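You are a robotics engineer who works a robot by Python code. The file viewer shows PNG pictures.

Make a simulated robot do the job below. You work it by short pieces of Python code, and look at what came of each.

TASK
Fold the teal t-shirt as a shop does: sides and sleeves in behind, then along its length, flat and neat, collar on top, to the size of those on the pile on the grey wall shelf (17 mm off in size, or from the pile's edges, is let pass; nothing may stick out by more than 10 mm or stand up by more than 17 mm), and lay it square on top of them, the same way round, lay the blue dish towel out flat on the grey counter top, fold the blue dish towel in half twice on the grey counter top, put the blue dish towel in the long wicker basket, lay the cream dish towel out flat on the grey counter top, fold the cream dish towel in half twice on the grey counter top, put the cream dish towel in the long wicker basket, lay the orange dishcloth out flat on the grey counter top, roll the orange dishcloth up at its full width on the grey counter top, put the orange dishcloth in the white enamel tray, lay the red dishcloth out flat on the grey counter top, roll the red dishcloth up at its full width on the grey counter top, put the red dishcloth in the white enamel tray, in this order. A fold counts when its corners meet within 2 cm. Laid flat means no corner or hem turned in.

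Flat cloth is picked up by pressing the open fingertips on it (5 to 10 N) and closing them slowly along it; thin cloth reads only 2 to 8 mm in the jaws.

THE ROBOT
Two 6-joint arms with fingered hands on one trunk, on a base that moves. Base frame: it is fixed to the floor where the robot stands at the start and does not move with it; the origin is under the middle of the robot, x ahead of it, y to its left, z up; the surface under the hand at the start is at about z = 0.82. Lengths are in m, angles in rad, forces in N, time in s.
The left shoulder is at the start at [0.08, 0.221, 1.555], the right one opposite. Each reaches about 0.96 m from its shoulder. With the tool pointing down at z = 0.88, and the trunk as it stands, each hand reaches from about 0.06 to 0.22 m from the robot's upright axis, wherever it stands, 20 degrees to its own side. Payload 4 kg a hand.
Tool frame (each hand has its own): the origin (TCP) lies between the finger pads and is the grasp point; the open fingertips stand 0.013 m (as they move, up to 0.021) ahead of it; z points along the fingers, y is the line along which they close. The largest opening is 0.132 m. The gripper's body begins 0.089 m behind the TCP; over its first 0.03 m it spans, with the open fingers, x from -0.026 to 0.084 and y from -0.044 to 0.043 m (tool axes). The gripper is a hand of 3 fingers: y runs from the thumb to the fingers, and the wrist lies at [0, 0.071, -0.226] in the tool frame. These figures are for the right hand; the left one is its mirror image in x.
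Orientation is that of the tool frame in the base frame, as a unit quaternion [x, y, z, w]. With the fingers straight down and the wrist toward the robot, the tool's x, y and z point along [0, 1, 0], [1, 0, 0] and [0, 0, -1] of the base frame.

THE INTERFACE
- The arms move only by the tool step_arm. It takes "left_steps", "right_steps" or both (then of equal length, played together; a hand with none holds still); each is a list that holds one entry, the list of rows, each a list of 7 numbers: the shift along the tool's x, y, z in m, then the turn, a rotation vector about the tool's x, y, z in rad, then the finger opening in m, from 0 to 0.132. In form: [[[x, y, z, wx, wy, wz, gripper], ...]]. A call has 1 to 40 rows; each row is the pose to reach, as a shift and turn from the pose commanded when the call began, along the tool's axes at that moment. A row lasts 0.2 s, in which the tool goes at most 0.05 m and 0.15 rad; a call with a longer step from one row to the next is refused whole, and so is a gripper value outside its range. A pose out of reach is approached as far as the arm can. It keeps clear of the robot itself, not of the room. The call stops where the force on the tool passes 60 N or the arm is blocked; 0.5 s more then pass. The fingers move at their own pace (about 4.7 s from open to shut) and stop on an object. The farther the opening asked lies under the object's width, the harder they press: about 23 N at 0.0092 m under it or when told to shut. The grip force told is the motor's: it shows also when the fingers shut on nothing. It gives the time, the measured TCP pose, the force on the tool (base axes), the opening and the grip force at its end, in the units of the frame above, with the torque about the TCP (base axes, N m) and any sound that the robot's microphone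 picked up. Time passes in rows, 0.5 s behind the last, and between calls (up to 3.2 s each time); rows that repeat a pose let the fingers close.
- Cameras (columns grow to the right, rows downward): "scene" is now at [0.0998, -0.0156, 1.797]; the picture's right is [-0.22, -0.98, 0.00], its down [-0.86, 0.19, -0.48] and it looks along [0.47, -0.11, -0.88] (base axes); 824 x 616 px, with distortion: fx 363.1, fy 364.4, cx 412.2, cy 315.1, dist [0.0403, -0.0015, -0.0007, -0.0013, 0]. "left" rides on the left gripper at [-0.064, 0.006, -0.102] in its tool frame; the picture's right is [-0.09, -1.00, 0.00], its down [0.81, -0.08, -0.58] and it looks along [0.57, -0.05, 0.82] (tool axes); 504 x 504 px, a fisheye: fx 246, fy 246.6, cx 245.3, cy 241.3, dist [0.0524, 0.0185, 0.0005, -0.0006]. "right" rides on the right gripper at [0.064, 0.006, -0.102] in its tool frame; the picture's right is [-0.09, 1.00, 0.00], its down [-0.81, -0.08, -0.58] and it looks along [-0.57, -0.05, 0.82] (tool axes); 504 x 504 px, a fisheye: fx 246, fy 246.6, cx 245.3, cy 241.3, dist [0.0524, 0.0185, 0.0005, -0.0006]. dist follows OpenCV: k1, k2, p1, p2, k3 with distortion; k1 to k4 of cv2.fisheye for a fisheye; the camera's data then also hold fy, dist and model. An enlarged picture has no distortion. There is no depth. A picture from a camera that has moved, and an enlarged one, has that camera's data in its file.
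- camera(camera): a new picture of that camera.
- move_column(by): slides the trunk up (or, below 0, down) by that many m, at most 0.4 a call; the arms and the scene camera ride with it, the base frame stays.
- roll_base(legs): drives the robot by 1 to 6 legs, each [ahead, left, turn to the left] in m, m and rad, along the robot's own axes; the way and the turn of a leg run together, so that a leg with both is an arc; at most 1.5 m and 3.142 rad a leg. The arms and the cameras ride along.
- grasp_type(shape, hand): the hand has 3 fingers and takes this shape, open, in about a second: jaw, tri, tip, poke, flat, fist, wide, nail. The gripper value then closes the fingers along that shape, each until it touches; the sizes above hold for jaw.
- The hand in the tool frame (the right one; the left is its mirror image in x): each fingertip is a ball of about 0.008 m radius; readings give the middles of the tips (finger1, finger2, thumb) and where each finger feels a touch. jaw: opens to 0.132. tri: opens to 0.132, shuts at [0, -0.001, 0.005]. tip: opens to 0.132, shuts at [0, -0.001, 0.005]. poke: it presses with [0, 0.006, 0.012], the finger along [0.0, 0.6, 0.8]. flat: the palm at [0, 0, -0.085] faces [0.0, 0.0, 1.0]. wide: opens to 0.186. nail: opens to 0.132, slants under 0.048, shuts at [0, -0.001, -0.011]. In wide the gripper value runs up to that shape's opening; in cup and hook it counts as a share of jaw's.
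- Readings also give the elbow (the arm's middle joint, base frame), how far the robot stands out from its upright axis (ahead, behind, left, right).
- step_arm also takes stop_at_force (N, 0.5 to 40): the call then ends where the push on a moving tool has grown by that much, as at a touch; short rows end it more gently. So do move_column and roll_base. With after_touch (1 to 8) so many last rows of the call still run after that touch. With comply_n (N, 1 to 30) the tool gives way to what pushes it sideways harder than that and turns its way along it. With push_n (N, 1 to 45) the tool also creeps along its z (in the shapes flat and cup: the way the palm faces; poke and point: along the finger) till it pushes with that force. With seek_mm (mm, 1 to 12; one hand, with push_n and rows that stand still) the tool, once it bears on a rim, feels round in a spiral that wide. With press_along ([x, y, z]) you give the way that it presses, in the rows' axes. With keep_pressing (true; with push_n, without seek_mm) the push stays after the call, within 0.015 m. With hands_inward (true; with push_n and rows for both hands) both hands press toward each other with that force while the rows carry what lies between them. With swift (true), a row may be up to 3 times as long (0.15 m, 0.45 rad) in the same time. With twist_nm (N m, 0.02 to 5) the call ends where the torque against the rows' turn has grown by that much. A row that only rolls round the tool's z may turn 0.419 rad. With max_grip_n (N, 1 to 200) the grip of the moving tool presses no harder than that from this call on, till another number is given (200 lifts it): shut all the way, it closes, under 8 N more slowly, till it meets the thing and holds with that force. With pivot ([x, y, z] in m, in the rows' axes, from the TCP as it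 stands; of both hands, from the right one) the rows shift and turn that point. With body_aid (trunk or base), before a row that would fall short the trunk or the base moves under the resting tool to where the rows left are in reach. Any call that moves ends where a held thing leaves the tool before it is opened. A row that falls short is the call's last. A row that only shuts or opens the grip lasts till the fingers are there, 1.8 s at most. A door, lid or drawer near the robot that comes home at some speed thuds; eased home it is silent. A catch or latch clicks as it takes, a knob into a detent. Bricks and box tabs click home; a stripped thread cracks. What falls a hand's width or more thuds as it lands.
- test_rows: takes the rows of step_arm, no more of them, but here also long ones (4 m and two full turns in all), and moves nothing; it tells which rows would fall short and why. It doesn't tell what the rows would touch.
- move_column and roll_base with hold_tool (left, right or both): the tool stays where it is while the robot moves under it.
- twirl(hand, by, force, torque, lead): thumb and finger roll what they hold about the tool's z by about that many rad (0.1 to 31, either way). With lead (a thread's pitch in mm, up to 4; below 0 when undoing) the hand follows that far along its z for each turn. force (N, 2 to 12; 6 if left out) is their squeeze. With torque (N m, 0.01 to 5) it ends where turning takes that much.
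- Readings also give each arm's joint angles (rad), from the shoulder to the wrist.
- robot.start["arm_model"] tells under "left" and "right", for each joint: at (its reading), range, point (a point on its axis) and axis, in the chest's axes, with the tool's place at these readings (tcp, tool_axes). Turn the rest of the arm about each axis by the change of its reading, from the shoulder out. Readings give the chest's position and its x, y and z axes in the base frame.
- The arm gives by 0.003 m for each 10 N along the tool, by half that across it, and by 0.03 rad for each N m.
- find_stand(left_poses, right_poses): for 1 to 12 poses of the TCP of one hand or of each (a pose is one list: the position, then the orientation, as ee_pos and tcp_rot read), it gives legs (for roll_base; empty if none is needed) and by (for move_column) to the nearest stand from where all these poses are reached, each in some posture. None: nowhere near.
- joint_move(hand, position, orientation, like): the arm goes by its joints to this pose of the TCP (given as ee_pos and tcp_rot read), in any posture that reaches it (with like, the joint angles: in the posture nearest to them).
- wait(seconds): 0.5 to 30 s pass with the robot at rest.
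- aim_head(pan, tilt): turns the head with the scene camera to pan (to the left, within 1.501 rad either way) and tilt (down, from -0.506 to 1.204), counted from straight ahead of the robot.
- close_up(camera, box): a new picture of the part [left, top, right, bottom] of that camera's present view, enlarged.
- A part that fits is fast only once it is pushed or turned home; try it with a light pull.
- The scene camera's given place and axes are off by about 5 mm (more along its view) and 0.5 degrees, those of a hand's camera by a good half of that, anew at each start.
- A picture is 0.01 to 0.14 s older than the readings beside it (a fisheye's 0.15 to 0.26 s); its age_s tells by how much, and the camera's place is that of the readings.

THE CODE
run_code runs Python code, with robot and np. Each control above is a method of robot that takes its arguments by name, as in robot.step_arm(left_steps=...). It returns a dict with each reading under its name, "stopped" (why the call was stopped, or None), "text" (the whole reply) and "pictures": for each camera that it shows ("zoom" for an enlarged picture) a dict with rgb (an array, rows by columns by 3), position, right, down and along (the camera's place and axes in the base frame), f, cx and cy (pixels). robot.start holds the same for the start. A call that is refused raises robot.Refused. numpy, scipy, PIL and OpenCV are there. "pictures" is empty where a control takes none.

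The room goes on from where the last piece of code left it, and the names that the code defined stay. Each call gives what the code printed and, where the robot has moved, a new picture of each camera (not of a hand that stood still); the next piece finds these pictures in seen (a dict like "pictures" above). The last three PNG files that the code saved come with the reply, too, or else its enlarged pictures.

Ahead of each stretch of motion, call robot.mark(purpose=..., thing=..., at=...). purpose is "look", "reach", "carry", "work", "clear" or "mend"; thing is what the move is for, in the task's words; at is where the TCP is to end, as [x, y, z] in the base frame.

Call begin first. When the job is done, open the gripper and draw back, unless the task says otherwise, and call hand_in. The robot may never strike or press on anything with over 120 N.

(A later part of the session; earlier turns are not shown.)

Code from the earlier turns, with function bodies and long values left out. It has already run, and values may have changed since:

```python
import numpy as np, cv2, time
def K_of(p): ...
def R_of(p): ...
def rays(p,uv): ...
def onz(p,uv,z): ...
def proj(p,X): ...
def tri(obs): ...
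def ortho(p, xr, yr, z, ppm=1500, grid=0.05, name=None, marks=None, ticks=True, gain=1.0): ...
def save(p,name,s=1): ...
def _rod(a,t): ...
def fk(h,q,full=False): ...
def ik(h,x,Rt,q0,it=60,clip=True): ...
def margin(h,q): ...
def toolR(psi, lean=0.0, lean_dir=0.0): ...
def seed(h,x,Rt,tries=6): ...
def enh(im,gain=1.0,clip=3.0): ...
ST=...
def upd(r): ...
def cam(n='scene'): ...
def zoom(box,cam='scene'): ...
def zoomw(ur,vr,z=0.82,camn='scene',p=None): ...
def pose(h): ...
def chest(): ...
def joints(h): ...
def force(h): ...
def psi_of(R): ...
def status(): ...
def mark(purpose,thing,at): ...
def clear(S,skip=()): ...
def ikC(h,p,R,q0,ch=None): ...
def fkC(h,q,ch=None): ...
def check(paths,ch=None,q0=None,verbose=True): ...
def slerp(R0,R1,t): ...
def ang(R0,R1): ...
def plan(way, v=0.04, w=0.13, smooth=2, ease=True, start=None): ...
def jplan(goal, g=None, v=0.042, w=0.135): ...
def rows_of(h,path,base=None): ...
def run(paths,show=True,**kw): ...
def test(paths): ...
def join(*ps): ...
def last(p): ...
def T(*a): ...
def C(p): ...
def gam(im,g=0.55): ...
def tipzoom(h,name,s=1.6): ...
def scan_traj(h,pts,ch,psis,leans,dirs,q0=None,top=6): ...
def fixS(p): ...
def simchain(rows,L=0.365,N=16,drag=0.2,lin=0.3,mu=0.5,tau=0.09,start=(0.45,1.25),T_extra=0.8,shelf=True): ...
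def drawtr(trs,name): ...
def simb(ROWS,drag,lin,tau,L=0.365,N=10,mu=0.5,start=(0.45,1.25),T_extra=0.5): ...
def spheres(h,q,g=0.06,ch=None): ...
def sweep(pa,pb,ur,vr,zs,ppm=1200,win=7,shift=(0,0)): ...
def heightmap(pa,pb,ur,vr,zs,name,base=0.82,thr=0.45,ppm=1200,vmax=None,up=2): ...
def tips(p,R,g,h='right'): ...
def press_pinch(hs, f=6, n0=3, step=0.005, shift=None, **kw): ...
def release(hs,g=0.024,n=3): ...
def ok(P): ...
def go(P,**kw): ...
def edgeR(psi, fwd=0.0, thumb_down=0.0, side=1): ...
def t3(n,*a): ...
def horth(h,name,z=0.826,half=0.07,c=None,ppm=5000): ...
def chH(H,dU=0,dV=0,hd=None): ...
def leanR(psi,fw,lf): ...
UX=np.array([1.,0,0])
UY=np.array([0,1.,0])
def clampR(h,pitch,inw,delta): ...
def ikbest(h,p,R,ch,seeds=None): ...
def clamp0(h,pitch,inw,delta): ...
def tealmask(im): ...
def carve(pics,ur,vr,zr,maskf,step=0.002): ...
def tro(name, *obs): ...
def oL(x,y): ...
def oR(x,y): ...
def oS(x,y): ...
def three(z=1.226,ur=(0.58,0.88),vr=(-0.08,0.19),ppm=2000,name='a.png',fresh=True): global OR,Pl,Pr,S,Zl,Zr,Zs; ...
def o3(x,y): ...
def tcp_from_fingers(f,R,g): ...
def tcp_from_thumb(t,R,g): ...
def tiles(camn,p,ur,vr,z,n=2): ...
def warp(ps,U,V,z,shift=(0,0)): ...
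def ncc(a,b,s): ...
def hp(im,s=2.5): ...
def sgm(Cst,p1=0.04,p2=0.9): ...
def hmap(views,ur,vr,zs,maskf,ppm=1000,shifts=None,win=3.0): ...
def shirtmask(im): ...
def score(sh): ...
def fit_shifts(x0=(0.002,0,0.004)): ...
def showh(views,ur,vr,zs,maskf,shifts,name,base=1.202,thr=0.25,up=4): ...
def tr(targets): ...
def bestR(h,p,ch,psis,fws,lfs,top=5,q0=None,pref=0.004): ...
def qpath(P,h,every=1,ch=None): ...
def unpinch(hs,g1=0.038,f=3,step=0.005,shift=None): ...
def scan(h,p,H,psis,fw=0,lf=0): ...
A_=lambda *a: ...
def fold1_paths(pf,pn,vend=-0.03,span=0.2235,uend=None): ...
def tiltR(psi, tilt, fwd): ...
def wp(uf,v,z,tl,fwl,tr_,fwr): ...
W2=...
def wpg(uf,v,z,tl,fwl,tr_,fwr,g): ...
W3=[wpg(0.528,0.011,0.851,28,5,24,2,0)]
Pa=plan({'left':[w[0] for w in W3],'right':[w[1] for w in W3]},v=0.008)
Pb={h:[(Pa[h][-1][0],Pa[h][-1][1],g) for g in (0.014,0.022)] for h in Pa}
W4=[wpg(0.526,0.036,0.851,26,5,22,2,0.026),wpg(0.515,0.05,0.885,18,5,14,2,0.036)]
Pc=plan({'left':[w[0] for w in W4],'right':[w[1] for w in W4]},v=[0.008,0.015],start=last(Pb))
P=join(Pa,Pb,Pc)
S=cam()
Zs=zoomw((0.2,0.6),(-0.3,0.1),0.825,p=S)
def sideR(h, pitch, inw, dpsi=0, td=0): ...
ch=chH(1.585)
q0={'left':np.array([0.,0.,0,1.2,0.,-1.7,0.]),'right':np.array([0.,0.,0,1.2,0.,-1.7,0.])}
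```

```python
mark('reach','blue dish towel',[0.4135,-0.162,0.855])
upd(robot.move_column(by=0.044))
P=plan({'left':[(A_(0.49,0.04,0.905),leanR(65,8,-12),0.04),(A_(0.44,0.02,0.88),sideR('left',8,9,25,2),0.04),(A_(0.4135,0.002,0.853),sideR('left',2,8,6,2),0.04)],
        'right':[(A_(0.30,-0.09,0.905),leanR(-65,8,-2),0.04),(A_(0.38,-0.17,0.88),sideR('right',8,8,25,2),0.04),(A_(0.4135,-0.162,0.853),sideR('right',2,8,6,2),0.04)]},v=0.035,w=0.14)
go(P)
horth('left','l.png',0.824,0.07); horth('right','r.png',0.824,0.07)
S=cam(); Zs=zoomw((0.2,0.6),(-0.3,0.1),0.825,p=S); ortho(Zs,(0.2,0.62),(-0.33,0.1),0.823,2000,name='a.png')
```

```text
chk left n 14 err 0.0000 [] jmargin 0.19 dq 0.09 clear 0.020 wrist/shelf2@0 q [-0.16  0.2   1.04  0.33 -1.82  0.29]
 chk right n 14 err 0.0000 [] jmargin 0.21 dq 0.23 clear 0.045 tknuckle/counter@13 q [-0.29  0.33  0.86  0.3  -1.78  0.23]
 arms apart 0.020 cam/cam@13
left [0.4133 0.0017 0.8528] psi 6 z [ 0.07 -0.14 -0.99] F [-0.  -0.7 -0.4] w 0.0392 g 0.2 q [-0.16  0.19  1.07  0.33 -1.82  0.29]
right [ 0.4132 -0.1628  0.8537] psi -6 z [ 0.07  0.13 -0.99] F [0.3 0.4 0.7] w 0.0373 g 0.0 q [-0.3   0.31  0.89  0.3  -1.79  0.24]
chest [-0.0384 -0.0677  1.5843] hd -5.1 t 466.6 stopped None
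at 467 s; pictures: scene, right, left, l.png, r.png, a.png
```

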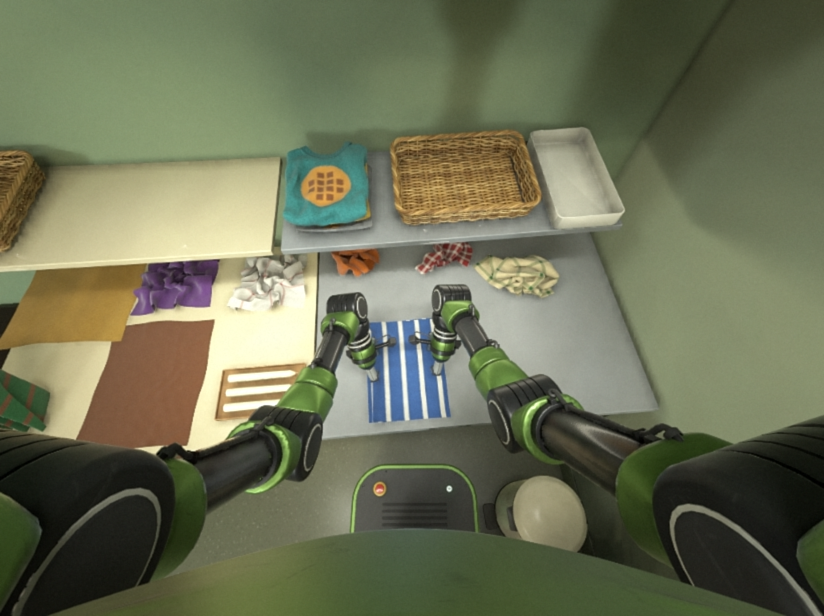

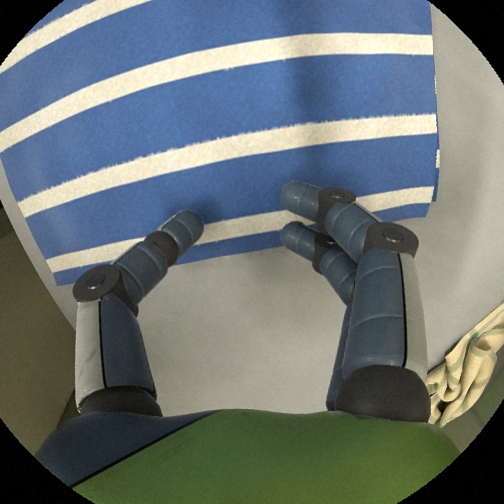

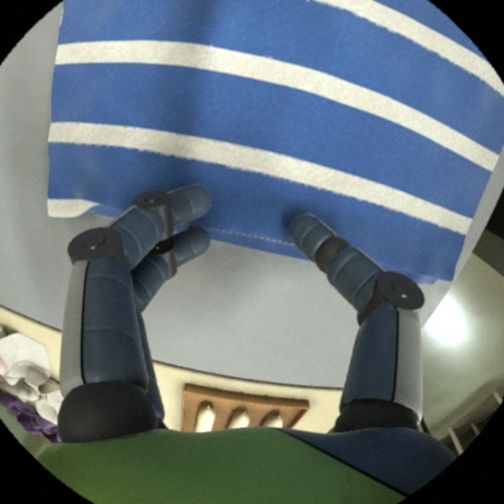

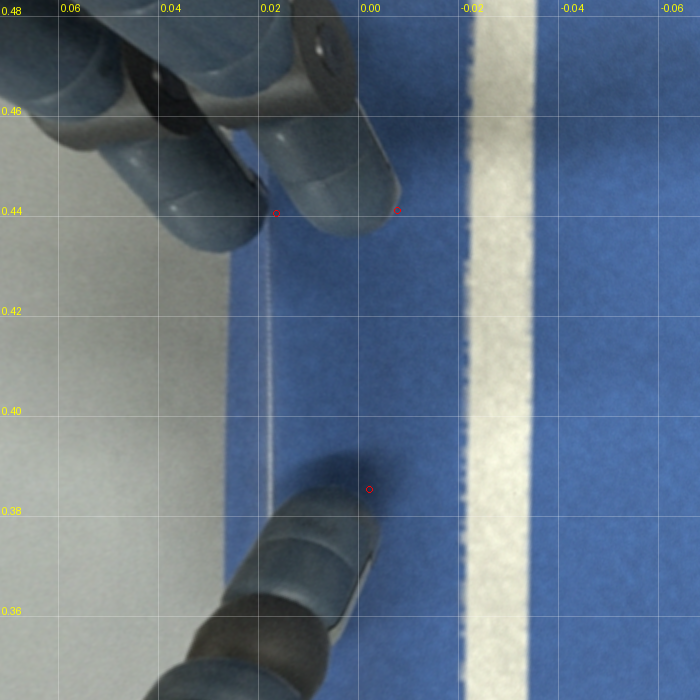

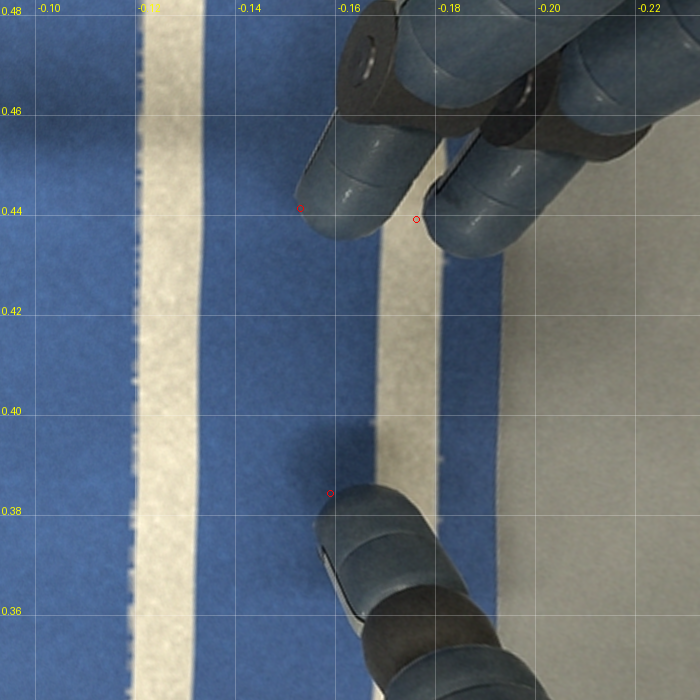

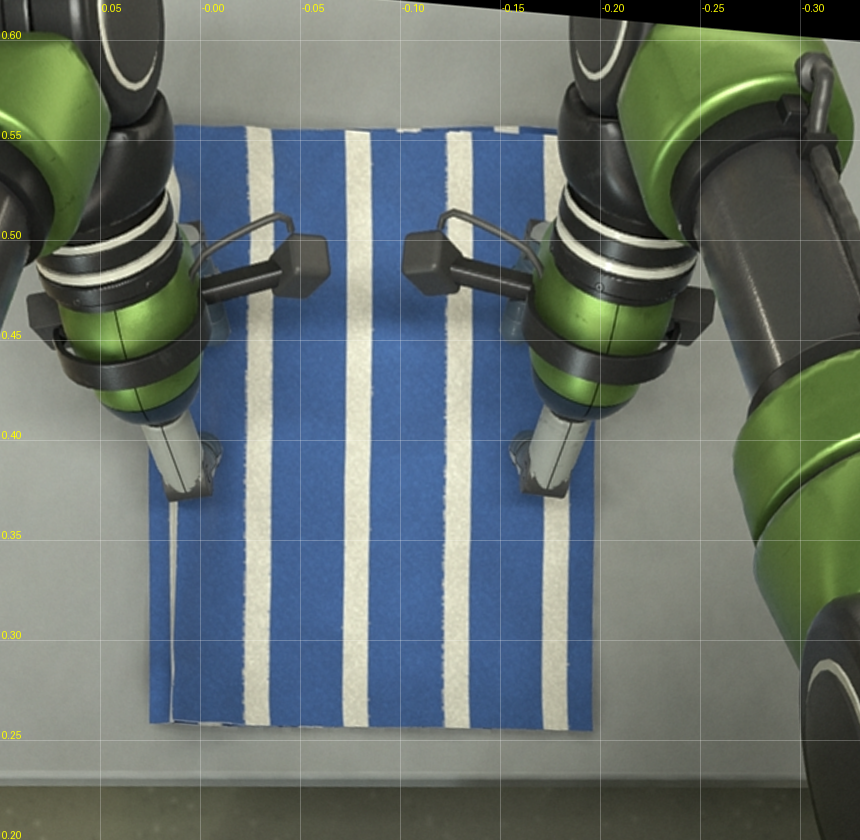

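```python
pr_=cam('right'); pl_=cam('left')
ortho(pr_,(0.23,0.59),(-0.22,-0.08),0.8235,2500,name='a.png')
ortho(pl_,(0.23,0.59),(-0.08,0.06),0.8235,2500,name='b.png')
```

```text
at 467 s; pictures: a.png, b.png
```

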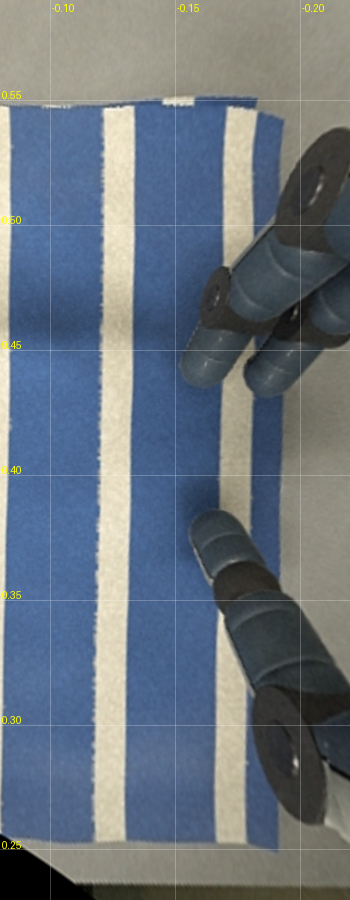

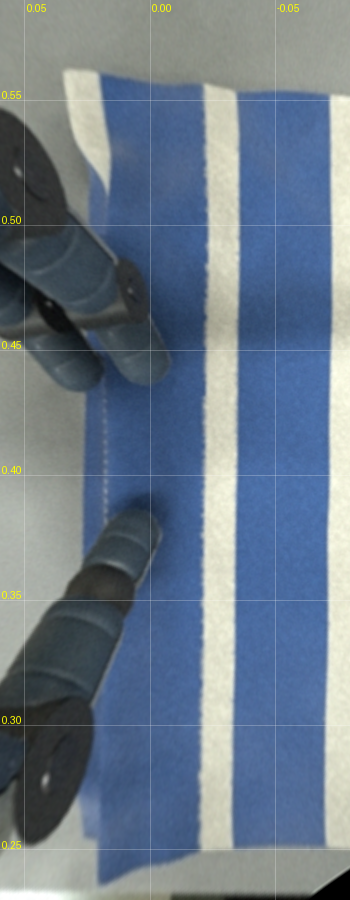

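```python
P=plan({'left':[(A_(0.409,-0.001,0.840),sideR('left',0,8,5,1.5),0.04)],'right':[(A_(0.409,-0.161,0.840),sideR('right',0,8,5,1.5),0.04)]},v=0.008)
mark('reach','blue dish towel',[0.409,-0.161,0.836])
go(P,show=False)
mark('work','blue dish towel',[0.409,-0.161,0.836])
press_pinch(['left','right'],f=7,step=0.004)
S=cam(); Zs=zoomw((0.2,0.6),(-0.3,0.1),0.825,p=S); ortho(Zs,(0.2,0.62),(-0.33,0.1),0.823,2000,name='a.png')
```

```text
chk left n 4 err 0.0001 [] jmargin 0.20 dq 0.05 clear 0.035 tknuckle/counter@3 q [-0.17  0.25  0.93  0.33 -1.8   0.27]
 chk right n 4 err 0.0001 [] jmargin 0.23 dq 0.06 clear 0.035 tknuckle/counter@3 q [-0.3   0.39  0.72  0.3  -1.74  0.2 ]
 arms apart 0.016 cam/cam@3
left [ 0.4113 -0.002   0.8339] psi 5 z [ 0.03 -0.13 -0.99] F [ 1.5 -1.4  7.1] w 0.0082 g 9.1 q [-0.17  0.26  0.9   0.32 -1.77  0.26]
right [ 0.4109 -0.1597  0.8342] psi -5 z [ 0.03  0.14 -0.99] F [ 2.4 -0.2  7.6] w 0.0066 g 9.0 q [-0.3   0.4   0.68  0.3  -1.71  0.2 ]
chest [-0.0395 -0.0678  1.5844] hd -5.1 t 473.4 stopped None
left tips [[-0.0118, 0.0094, 0.0043], [0.0123, 0.0086, 0.0026], [0.0002, -0.0065, 0.0021]]
right tips [[0.0114, 0.0067, 0.0032], [-0.0119, 0.0075, 0.0016], [-0.0007, -0.0049, 0.0015]]
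at 473 s; pictures: scene, right, left, a.png
```

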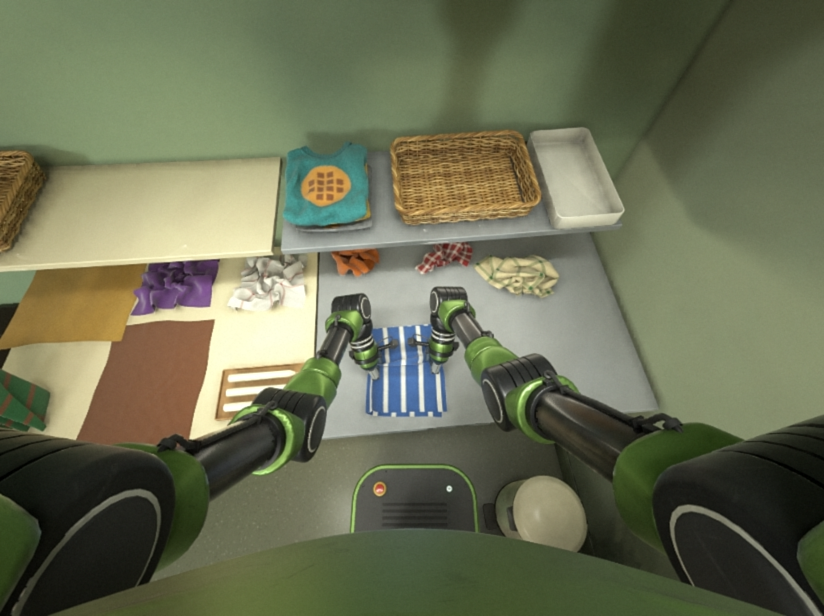

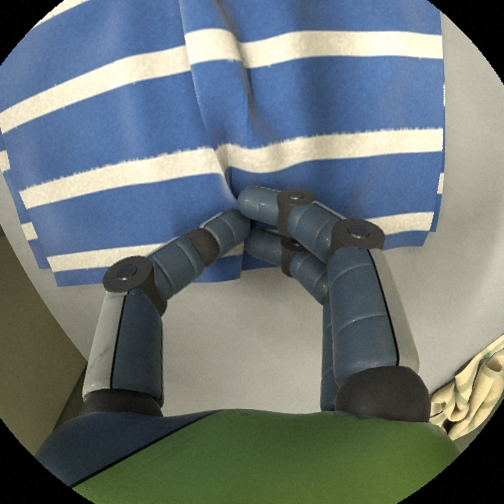

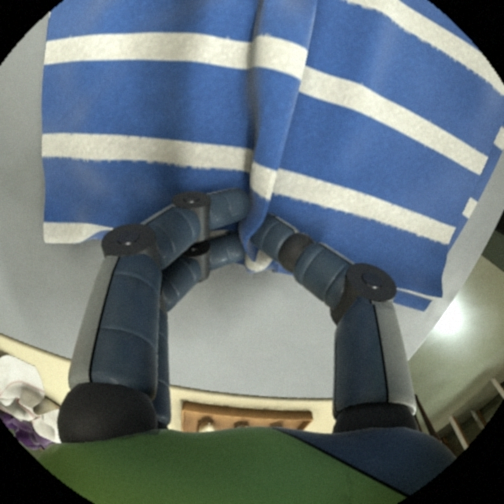

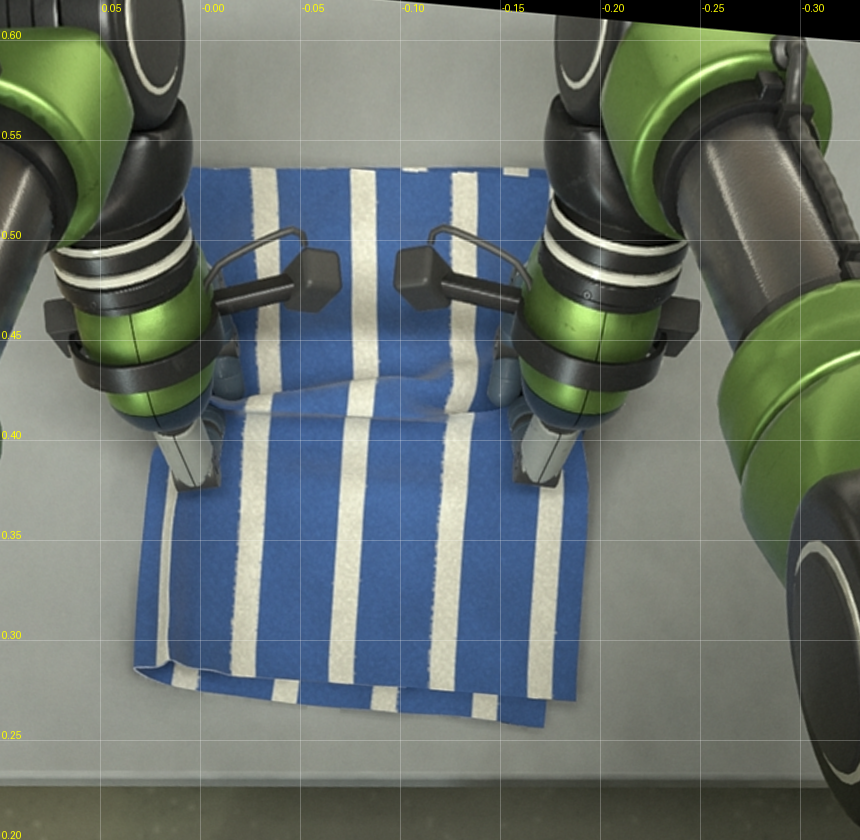

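```python
Z1=zoom([170,130,330,290],'right'); save(enh(Z1['rgb']),'z1.png')
Z2=zoom([170,130,330,290],'left'); save(enh(Z2['rgb']),'z2.png')
pr_=cam('right'); ortho(pr_,(0.23,0.59),(-0.22,0.0),0.8235,2500,name='a.png')
print(ST.get('right_touch'),[k for k in ST.keys()])
```

```text
[None, [-0.0164, 0.0053, 0.0123], None] ['stopped', 'text', 'time', 'left_ee_pos', 'left_tcp_rot', 'left_ft_force', 'left_wrist_torque', 'left_gripper_width', 'left_grasp_force', 'left_shape', 'left_fingertips', 'left_joint angles', 'left_elbow', 'right_ee_pos', 'right_tcp_rot', 'right_ft_force', 'right_wrist_torque', 'right_gripper_width', 'right_grasp_force', 'right_shape', 'right_fingertips', 'right_joint angles', 'right_elbow', 'trunk travel left (down, up)', 'robot x, y, heading', 'stands out', 'chest position', 'chest axes', 'head pan, tilt', "left joints allow a turn about the tool's z of", "right joints allow a turn about the tool's z of", 'stops so far', 'stopped in leg 1', 'left_mean force', 'right_mean force', 'right hand out of reach, approached as far as the arm can', 'left_touch', 'right_touch', 'stopped in row 7 (right hand)', 'right_still pressing with', 'stopped in row 5 (right hand)', 'stopped in row 28 (left hand)']
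at 473 s; pictures: z1.png, z2.png, a.png
```

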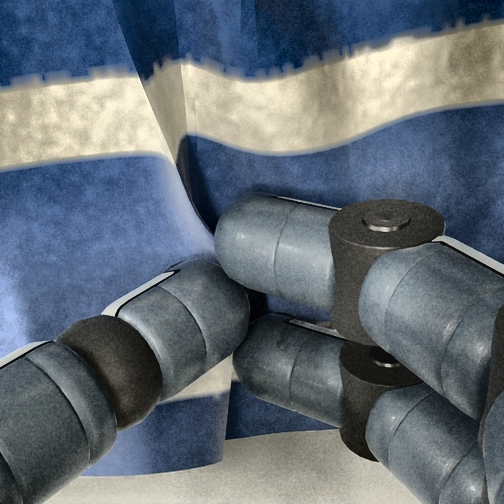

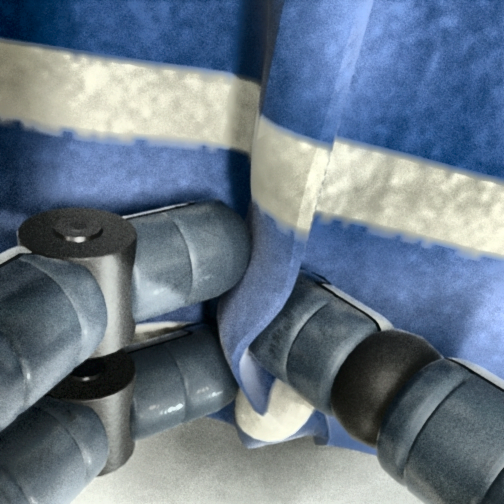

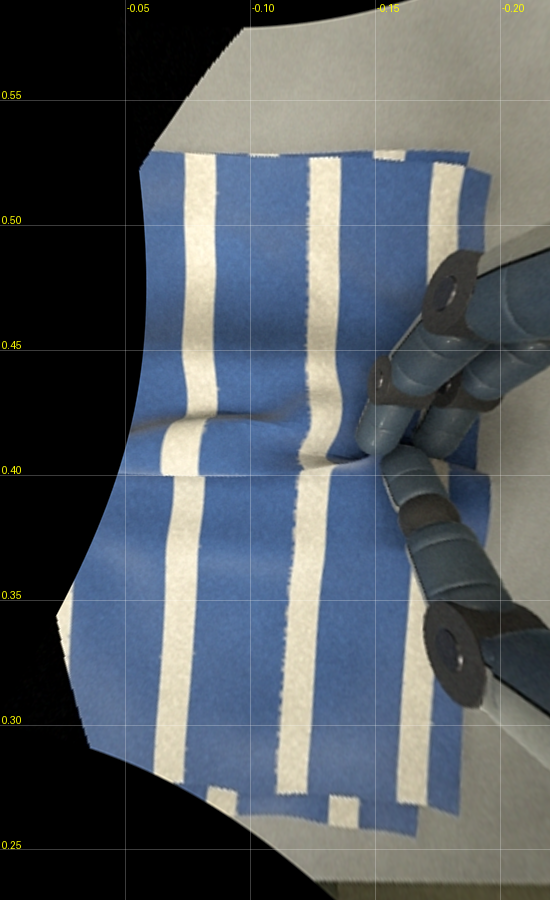

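```python
mark('mend','blue dish towel',pose('right')[0])
unpinch(['right'],g1=0.048,f=6,step=0.004)
S=cam(); Zs=zoomw((0.2,0.6),(-0.3,0.1),0.825,p=S); ortho(Zs,(0.2,0.62),(-0.33,0.1),0.823,2000,name='b.png')
pr_=cam('right'); ortho(pr_,(0.23,0.59),(-0.22,0.0),0.8235,2500,name='a.png')
```

```text
left [ 0.4112 -0.0019  0.8338] psi 5 z [ 0.03 -0.13 -0.99] F [ 0.6 -1.1  6.9] w 0.0082 g 9.0 q [-0.17  0.26  0.9   0.32 -1.77  0.26]
right [ 0.41   -0.1603  0.8361] psi -5 z [ 0.03  0.14 -0.99] F [1.4 0.3 3.9] w 0.0394 g 0.0 q [-0.3   0.39  0.71  0.3  -1.72  0.2 ]
chest [-0.0389 -0.0678  1.5843] hd -5.1 t 478.8 stopped None
at 479 s; pictures: scene, right, b.png, a.png
```

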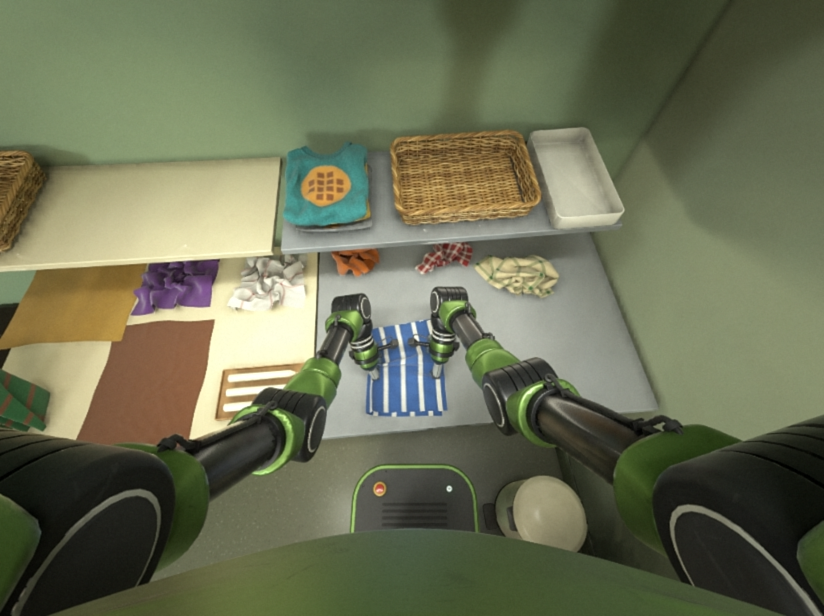

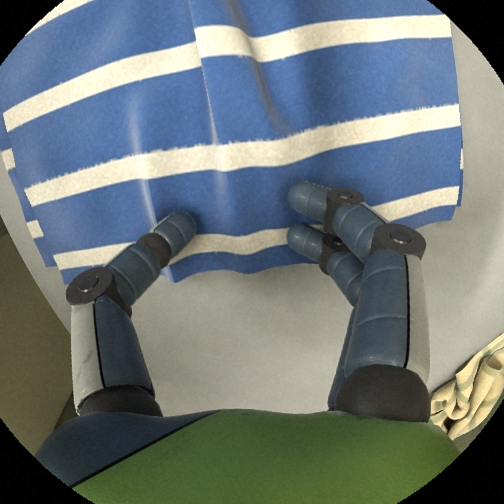

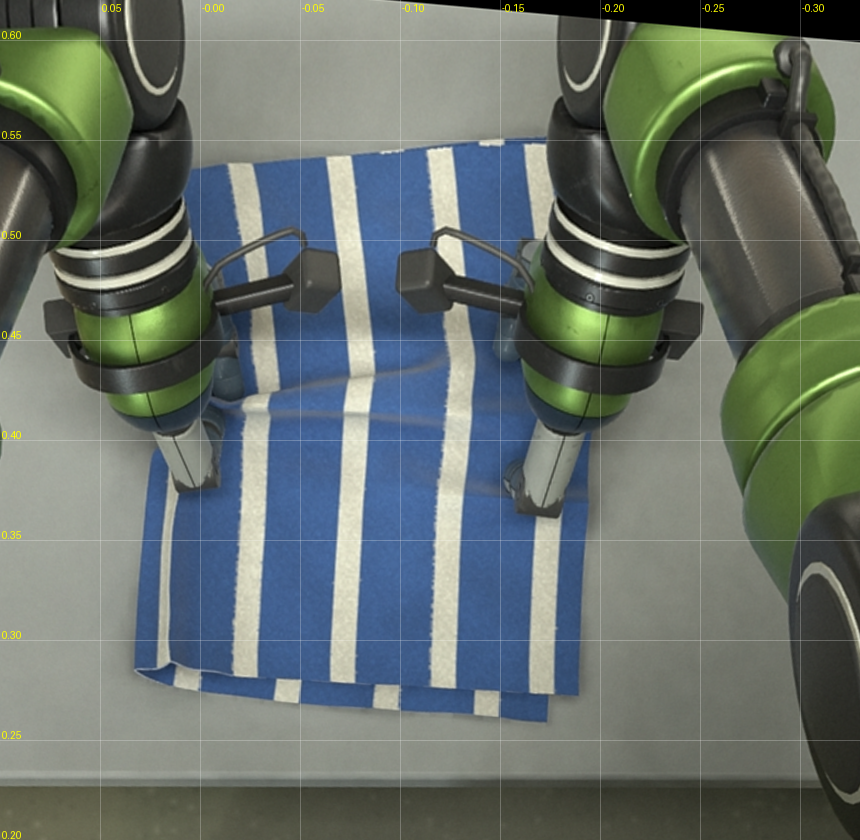

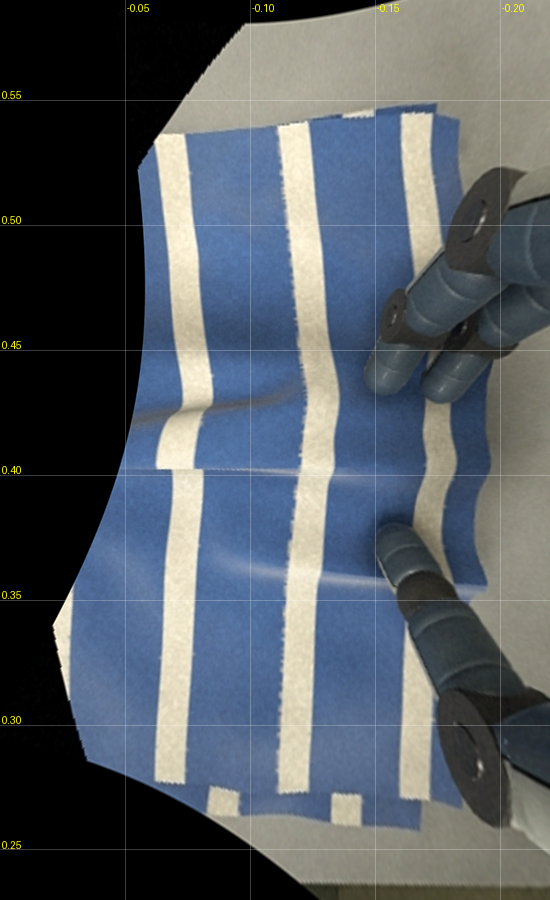

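```python
pl,Rl=pose('left'); pr,Rr_=pose('right')
RL=sideR('left',3,15,5,1.5); RR=sideR('right',0,0,0,0.8)
g=0.095; c=A_(0.398,-0.162,0.842)
P=plan({'left':[(A_(0.410,-0.001,0.839),sideR('left',1,11,5,1.5),0),(A_(0.410,-0.001,0.842),RL,0),(A_(0.410,-0.001,0.842),RL,0)],
        'right':[(A_(0.408,-0.161,0.851),sideR('right',1,6,4,1.5),0.05),(A_(0.40,-0.162,0.852),sideR('right',1,1,0,1),g),(c,RR,g)]},v=0.008)
print(len(P['left']),[round(x[2],3) for x in P['right']]); print(tips(c,RR,g))
check(P)
```

```text
7 [0.048, 0.049, 0.057, 0.075, 0.091, 0.095, 0.095]
[array([ 0.4536, -0.15  ,  0.8378]), array([ 0.4536, -0.174 ,  0.8378]), array([ 0.3416, -0.162 ,  0.8372])]
 chk left n 7 err 0.0001 [] jmargin 0.23 dq 0.03 clear 0.029 tknuckle/counter@0 q [-0.11  0.2   1.    0.38 -1.77  0.15]
 chk right n 7 err 0.0001 [] jmargin 0.20 dq 0.06 clear 0.032 tknuckle/counter@0 q [-0.38  0.38  0.74  0.18 -1.78  0.26]
 arms apart 0.014 cam/cam@0
at 479 s; pictures: none, as the robot has not moved
```

```python
Pa=plan({'left':[(A_(0.410,-0.001,0.840),sideR('left',1,12,5,1.5),0),(A_(0.410,-0.001,0.842),RL,0)],
        'right':[(A_(0.408,-0.161,0.852),sideR('right',1,6,4,1.5),0.05),(A_(0.398,-0.162,0.853),RR,0.075)]},v=0.007)
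Pb={'left':[Pa['left'][-1]]*1,'right':[(A_(0.398,-0.162,0.853),RR,g)]}
Pc=plan({'left':[Pa['left'][-1]],'right':[(A_(0.398,-0.162,0.841),RR,g)]},v=0.006,start=last(Pb))
go(join(Pa,Pb,Pc),show=False)
p,R=pose('right')
n=4; P={'right':[(p,R,g)]*4+[(p+A_(-0.008*(i+1)/n,0,0),R,g+0.016*(i+1)/n) for i in range(n)]+[(p+A_(-0.008,0,0),R,g+0.016)]}
run(P,push_n=5)
print(ST['right_fingertips'],ST['right_touch'])
S=cam(); Zs=zoomw((0.2,0.6),(-0.3,0.1),0.825,p=S); ortho(Zs,(0.2,0.62),(-0.33,0.1),0.823,2000,name='b.png')
pr_=cam('right'); ortho(pr_,(0.23,0.59),(-0.22,0.0),0.8235,2500,name='a.png')
```

```text
chk left n 11 err 0.0001 [] jmargin 0.23 dq 0.03 clear 0.029 fknuckle/counter@0 q [-0.11  0.2   1.    0.38 -1.77  0.15]
 chk right n 11 err 0.0001 [] jmargin 0.17 dq 0.06 clear 0.032 tknuckle/counter@0 q [-0.38  0.39  0.73  0.18 -1.78  0.26]
 arms apart 0.015 cam/cam@0
left [ 0.4083 -0.0005  0.8388] psi 5 z [ 0.07 -0.25 -0.97] F [-0.4 -1.8 -0.1] w 0.0075 g 9.2 q [-0.11  0.19  1.    0.38 -1.77  0.16]
right [ 0.3901 -0.1619  0.8343] psi -0 z [ 0.01  0.01 -1.  ] F [1.9 0.6 4.3] w 0.113 g 4.7 q [-0.38  0.36  0.75  0.19 -1.78  0.26]
chest [-0.0385 -0.0675  1.5844] hd -5.1 t 484.8 stopped None
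[[0.012, 0.0645, 0.0045], [-0.0115, 0.0661, 0.0048], [0.0002, -0.0659, 0.004]] [None, [-0.0164, 0.0053, 0.0123], None]
at 485 s; pictures: scene, right, left, b.png, a.png
```

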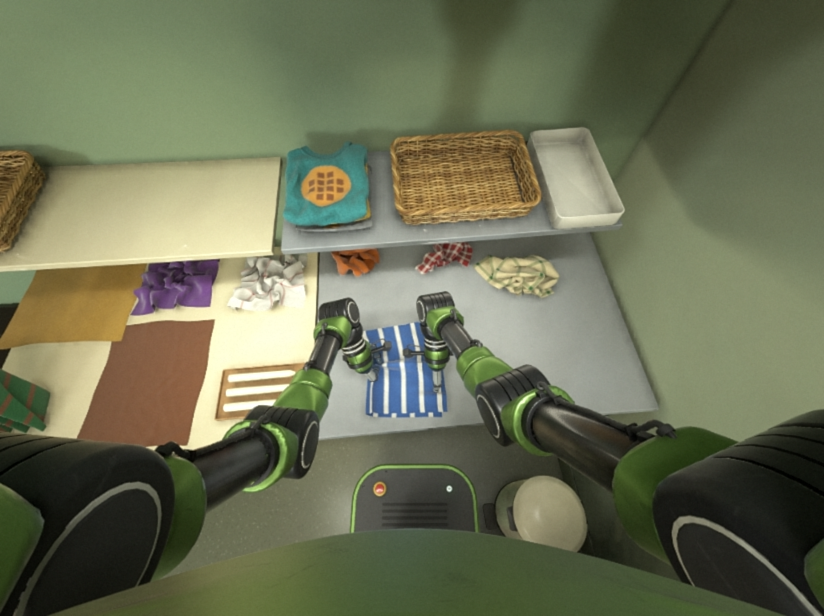

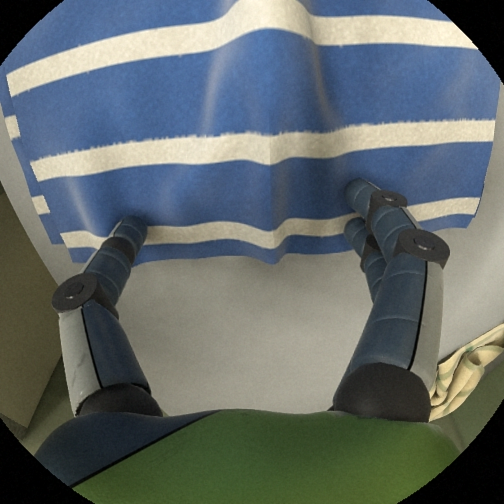

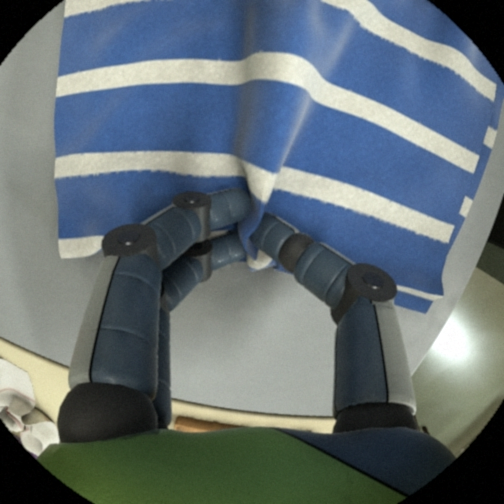

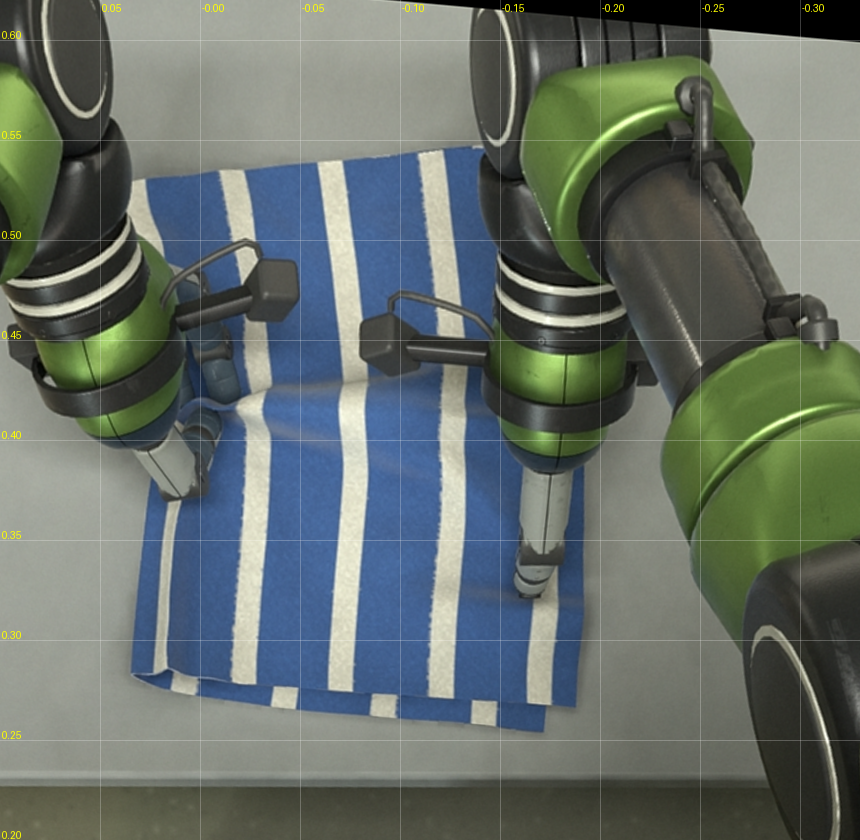

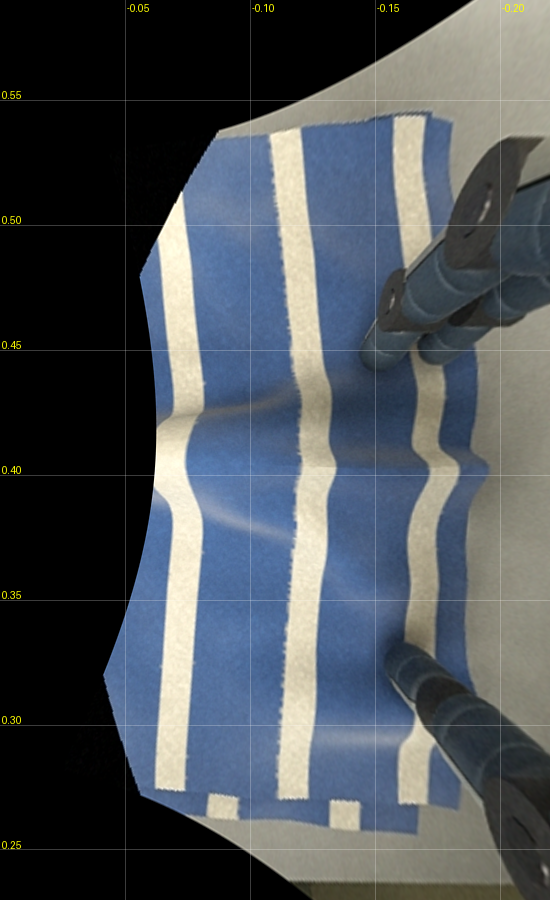

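```python
RR2=sideR('right',0,0,14,0.8); g2=0.04
c=tcp_from_thumb(A_(0.277,-0.160,0.835),RR2,g2); c[2]=0.841
print(c,tips(c,RR2,g2))
p,R=pose('right')
Pa=plan({'right':[(A_(p[0],p[1],0.853),R,0.111),(A_(c[0]+0.01,c[1],0.855),RR2,0.06)]},v=0.012)
Pb={'right':[(A_(c[0]+0.002,c[1],0.854),RR2,g2),(A_(c[0],c[1],0.854),RR2,g2),(A_(c[0],c[1],0.854),RR2,g2)]}
Pc=plan({'right':[(c,RR2,g2)]},v=0.006,start=last(Pb))
go(join(Pa,Pb,Pc),show=False)
p,R=pose('right'); y=R[:,1].copy(); y[2]=0
n=4; dg=0.016
P={'right':[(p,R,g2)]*4+[(p-y*dg/2*(i+1)/n,R,g2+dg*(i+1)/n) for i in range(n)]+[(p-y*dg/2,R,g2+dg)]}
run(P,push_n=5)
S=cam(); Zs=zoomw((0.2,0.6),(-0.3,0.1),0.825,p=S); ortho(Zs,(0.2,0.62),(-0.33,0.1),0.823,2000,name='b.png')
pr_=cam('right'); ortho(pr_,(0.23,0.50),(-0.22,0.0),0.8235,3000,name='a.png')
```

```text
[ 0.3051 -0.167   0.841 ] [array([ 0.3352, -0.1621,  0.8364]), array([ 0.3294, -0.1854,  0.8364]), array([ 0.277 , -0.16  ,  0.8366])]
 chk right n 18 err 0.0001 [] jmargin 0.12 dq 0.08 clear 0.033 tknuckle/counter@0 q [-0.39  0.05  1.2   0.35 -1.84  0.54]
 arms apart 0.019 cam/cam@1
left [ 0.4081 -0.0005  0.8389] psi 5 z [ 0.07 -0.25 -0.97] F [-0.7 -1.8 -0.3] w 0.0075 g 9.0 q [-0.11  0.19  1.    0.38 -1.77  0.16]
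right [ 0.2964 -0.1643  0.8355] psi -14 z [ 0.01 -0.01 -1.  ] F [1.1 0.5 4.3] w 0.0523 g 6.3 q [-0.41  0.04  1.2   0.36 -1.82  0.55]
chest [-0.0395 -0.0675  1.5843] hd -5.1 t 491.9 stopped None
at 492 s; pictures: scene, right, b.png, a.png
```

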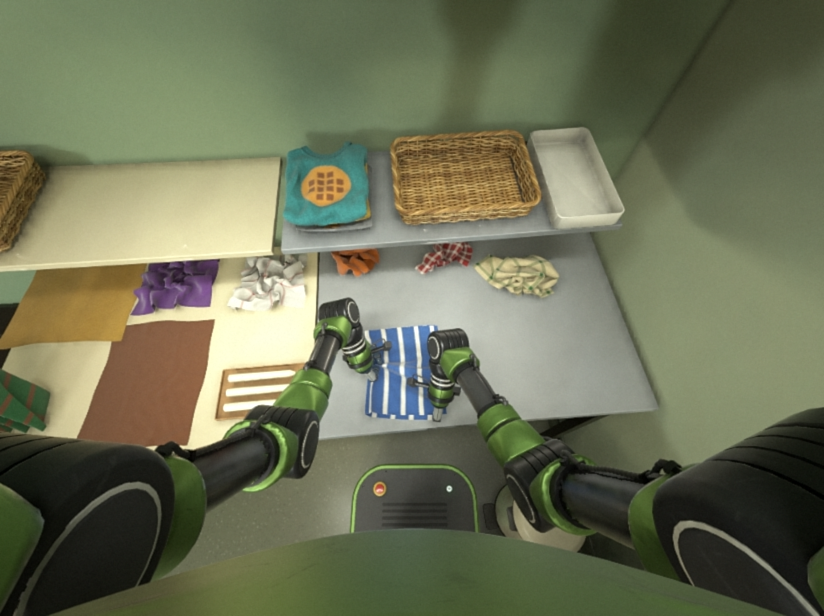

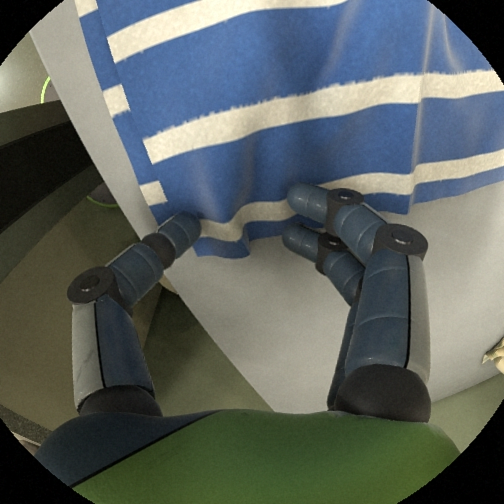

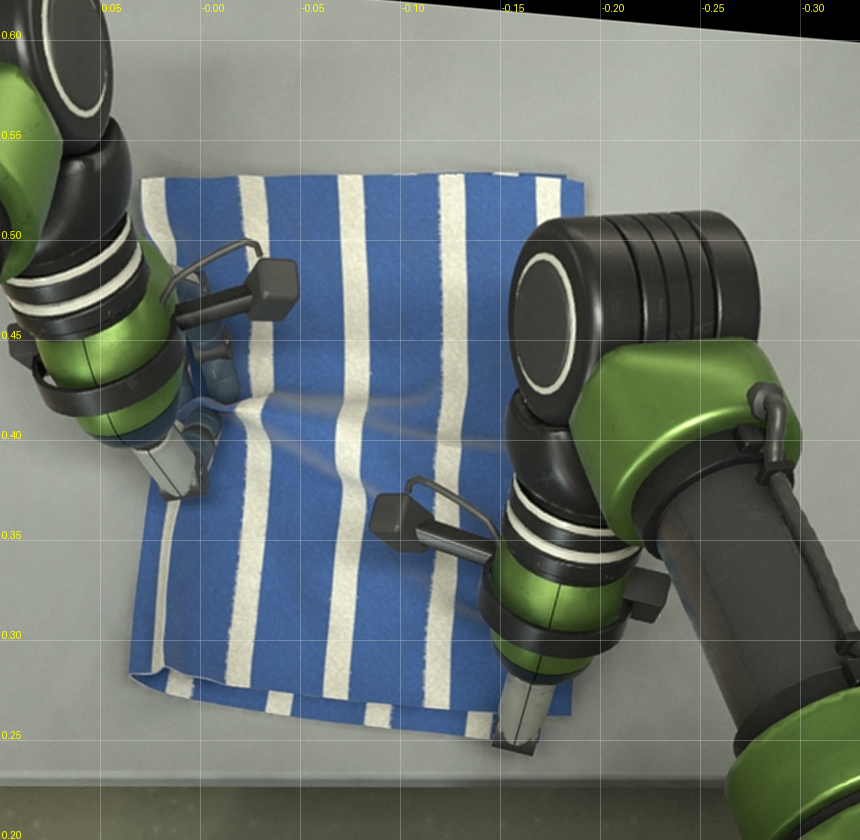

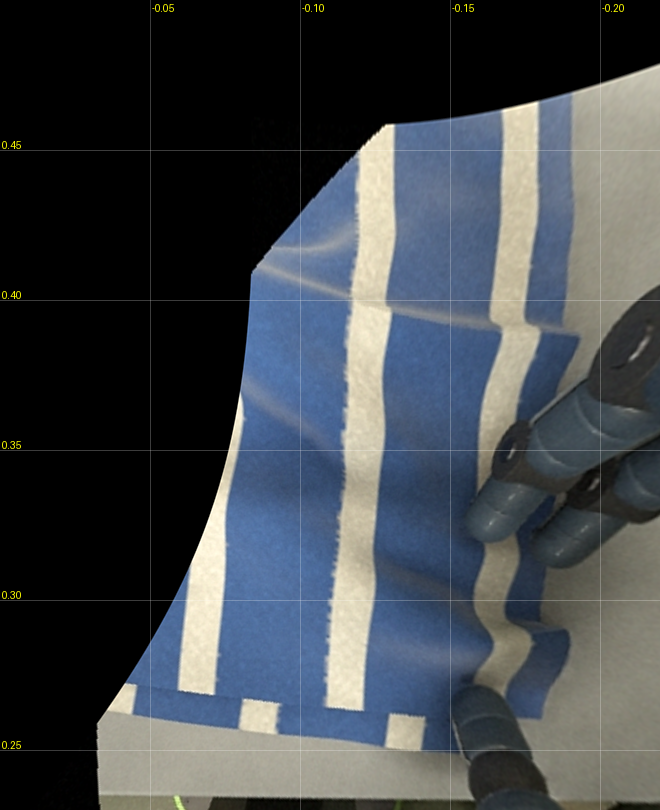

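```python
print(ST['text'][:1800])
Z1=zoom([120,130,330,340],'right'); save(enh(Z1['rgb']),'z1.png')
Z2=zoomw((0.23,0.33),(-0.2,0.04),0.825,p=S); save(enh(Z2['rgb']),'z2.png')
Z3=zoom([330,60,504,330],'left'); save(enh(Z3['rgb']),'z3.png')
```

```text
time: 491.9
left_ee_pos: [0.3904, 0.1188, 0.8389]
left_tcp_rot: [0.555, 0.822, -0.052, 0.12]
left_ft_force: [-0.1, -1.9, -0.3]
left_wrist_torque: [0.31, 0.01, -0.04]
left_gripper_width: 0.0075
left_grasp_force: 9.0
left_shape: jaw
left_fingertips: [[-0.0118, 0.0094, 0.0043], [0.0122, 0.0064, 0.0022], [0.0002, -0.0065, 0.0021]]
left_joint angles: [-0.113, 0.19, 0.0, 1.0, 0.38, -1.77, 0.159]
left_elbow: [0.12, 0.166, 1.223]
right_ee_pos: [0.3315, -0.0705, 0.8355]
right_tcp_rot: [0.688, 0.726, 0.003, 0.005]
right_ft_force: [0.9, 0.8, 4.3]
right_wrist_torque: [-0.11, 0.18, 0.0]
right_gripper_width: 0.0523
right_grasp_force: 6.3
right_shape: jaw
right_fingertips: [[0.0121, 0.0349, 0.0044], [-0.0123, 0.0312, 0.0052], [0.0002, -0.0345, 0.003]]
right_joint angles: [-0.412, 0.035, 0.0, 1.199, 0.356, -1.824, 0.552]
right_elbow: [0.145, -0.247, 1.211]
right joints allow a turn about the tool's z of: [2.269, -3.665]
trunk travel left (down, up): [-0.837, 0.003]
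robot x, y, heading: [-0.0207, -0.0797, 0.206]
stands out: [0.55, 0.29, 0.3, 0.32]
chest position: [-0.018, -0.0761, 1.5843]
chest axes: [[0.9786, 0.2057, -0.0017], [-0.2057, 0.9786, -0.0002], [0.0016, 0.0006, 1.0]]
head pan, tilt: [0.0, 1.098]
stops so far: 2
at 492 s; pictures: z1.png, z2.png, z3.png
```

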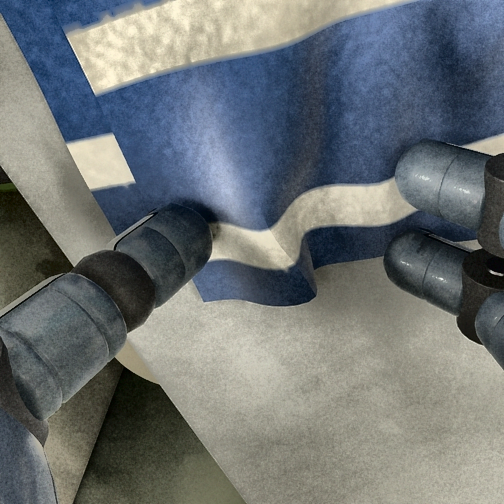

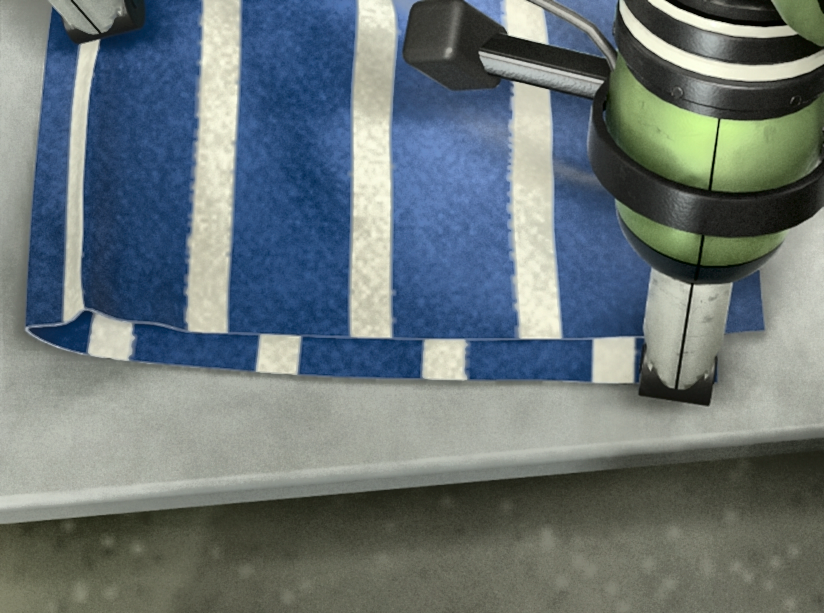

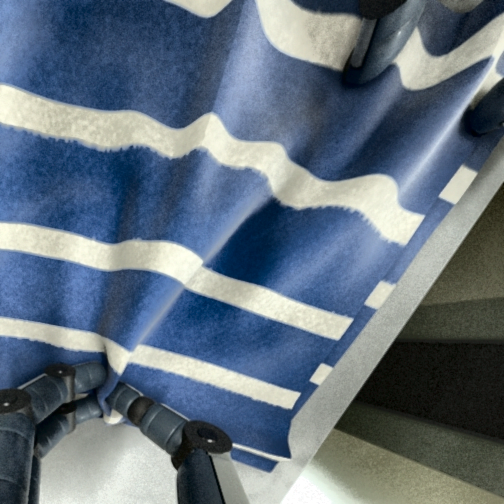

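```python
p,R=pose('right'); y=R[:,1].copy(); y[2]=0
R2=_rod(np.cross([0,0,-1.],y),np.radians(-1.2))@R   # a little more weight on the fingers
g2=0.054; n=4; dg=0.016
P={'right':[(p,R2,0.056)]*3+[(p-y*dg/2*(i+1)/n,R2,g2+dg*(i+1)/n) for i in range(n)]+[(p-y*dg/2,R2,g2+dg)]}
run(P,push_n=5)
print(ST['right_fingertips'])
S=cam(); Zs=zoomw((0.2,0.6),(-0.3,0.1),0.825,p=S); ortho(Zs,(0.2,0.62),(-0.33,0.1),0.823,2000,name='b.png')
Z1=zoom([110,130,340,360],'right'); save(enh(Z1['rgb']),'z1.png')
```

```text
left [ 0.4085 -0.0006  0.839 ] psi 5 z [ 0.07 -0.25 -0.97] F [-0.7 -1.6 -0.3] w 0.0075 g 9.2 q [-0.11  0.19  1.    0.38 -1.77  0.16]
right [ 0.2893 -0.1629  0.8352] psi -14 z [ 0. -0. -1.] F [2.4 0.8 2.4] w 0.0722 g 1.3 q [-0.42  0.02  1.21  0.36 -1.83  0.56]
chest [-0.0392 -0.0676  1.5843] hd -5.1 t 494.6 stopped None
[[0.0122, 0.0455, 0.0041], [-0.0124, 0.0423, 0.0049], [0.0001, -0.0459, 0.0033]]
at 495 s; pictures: scene, right, b.png, z1.png
```

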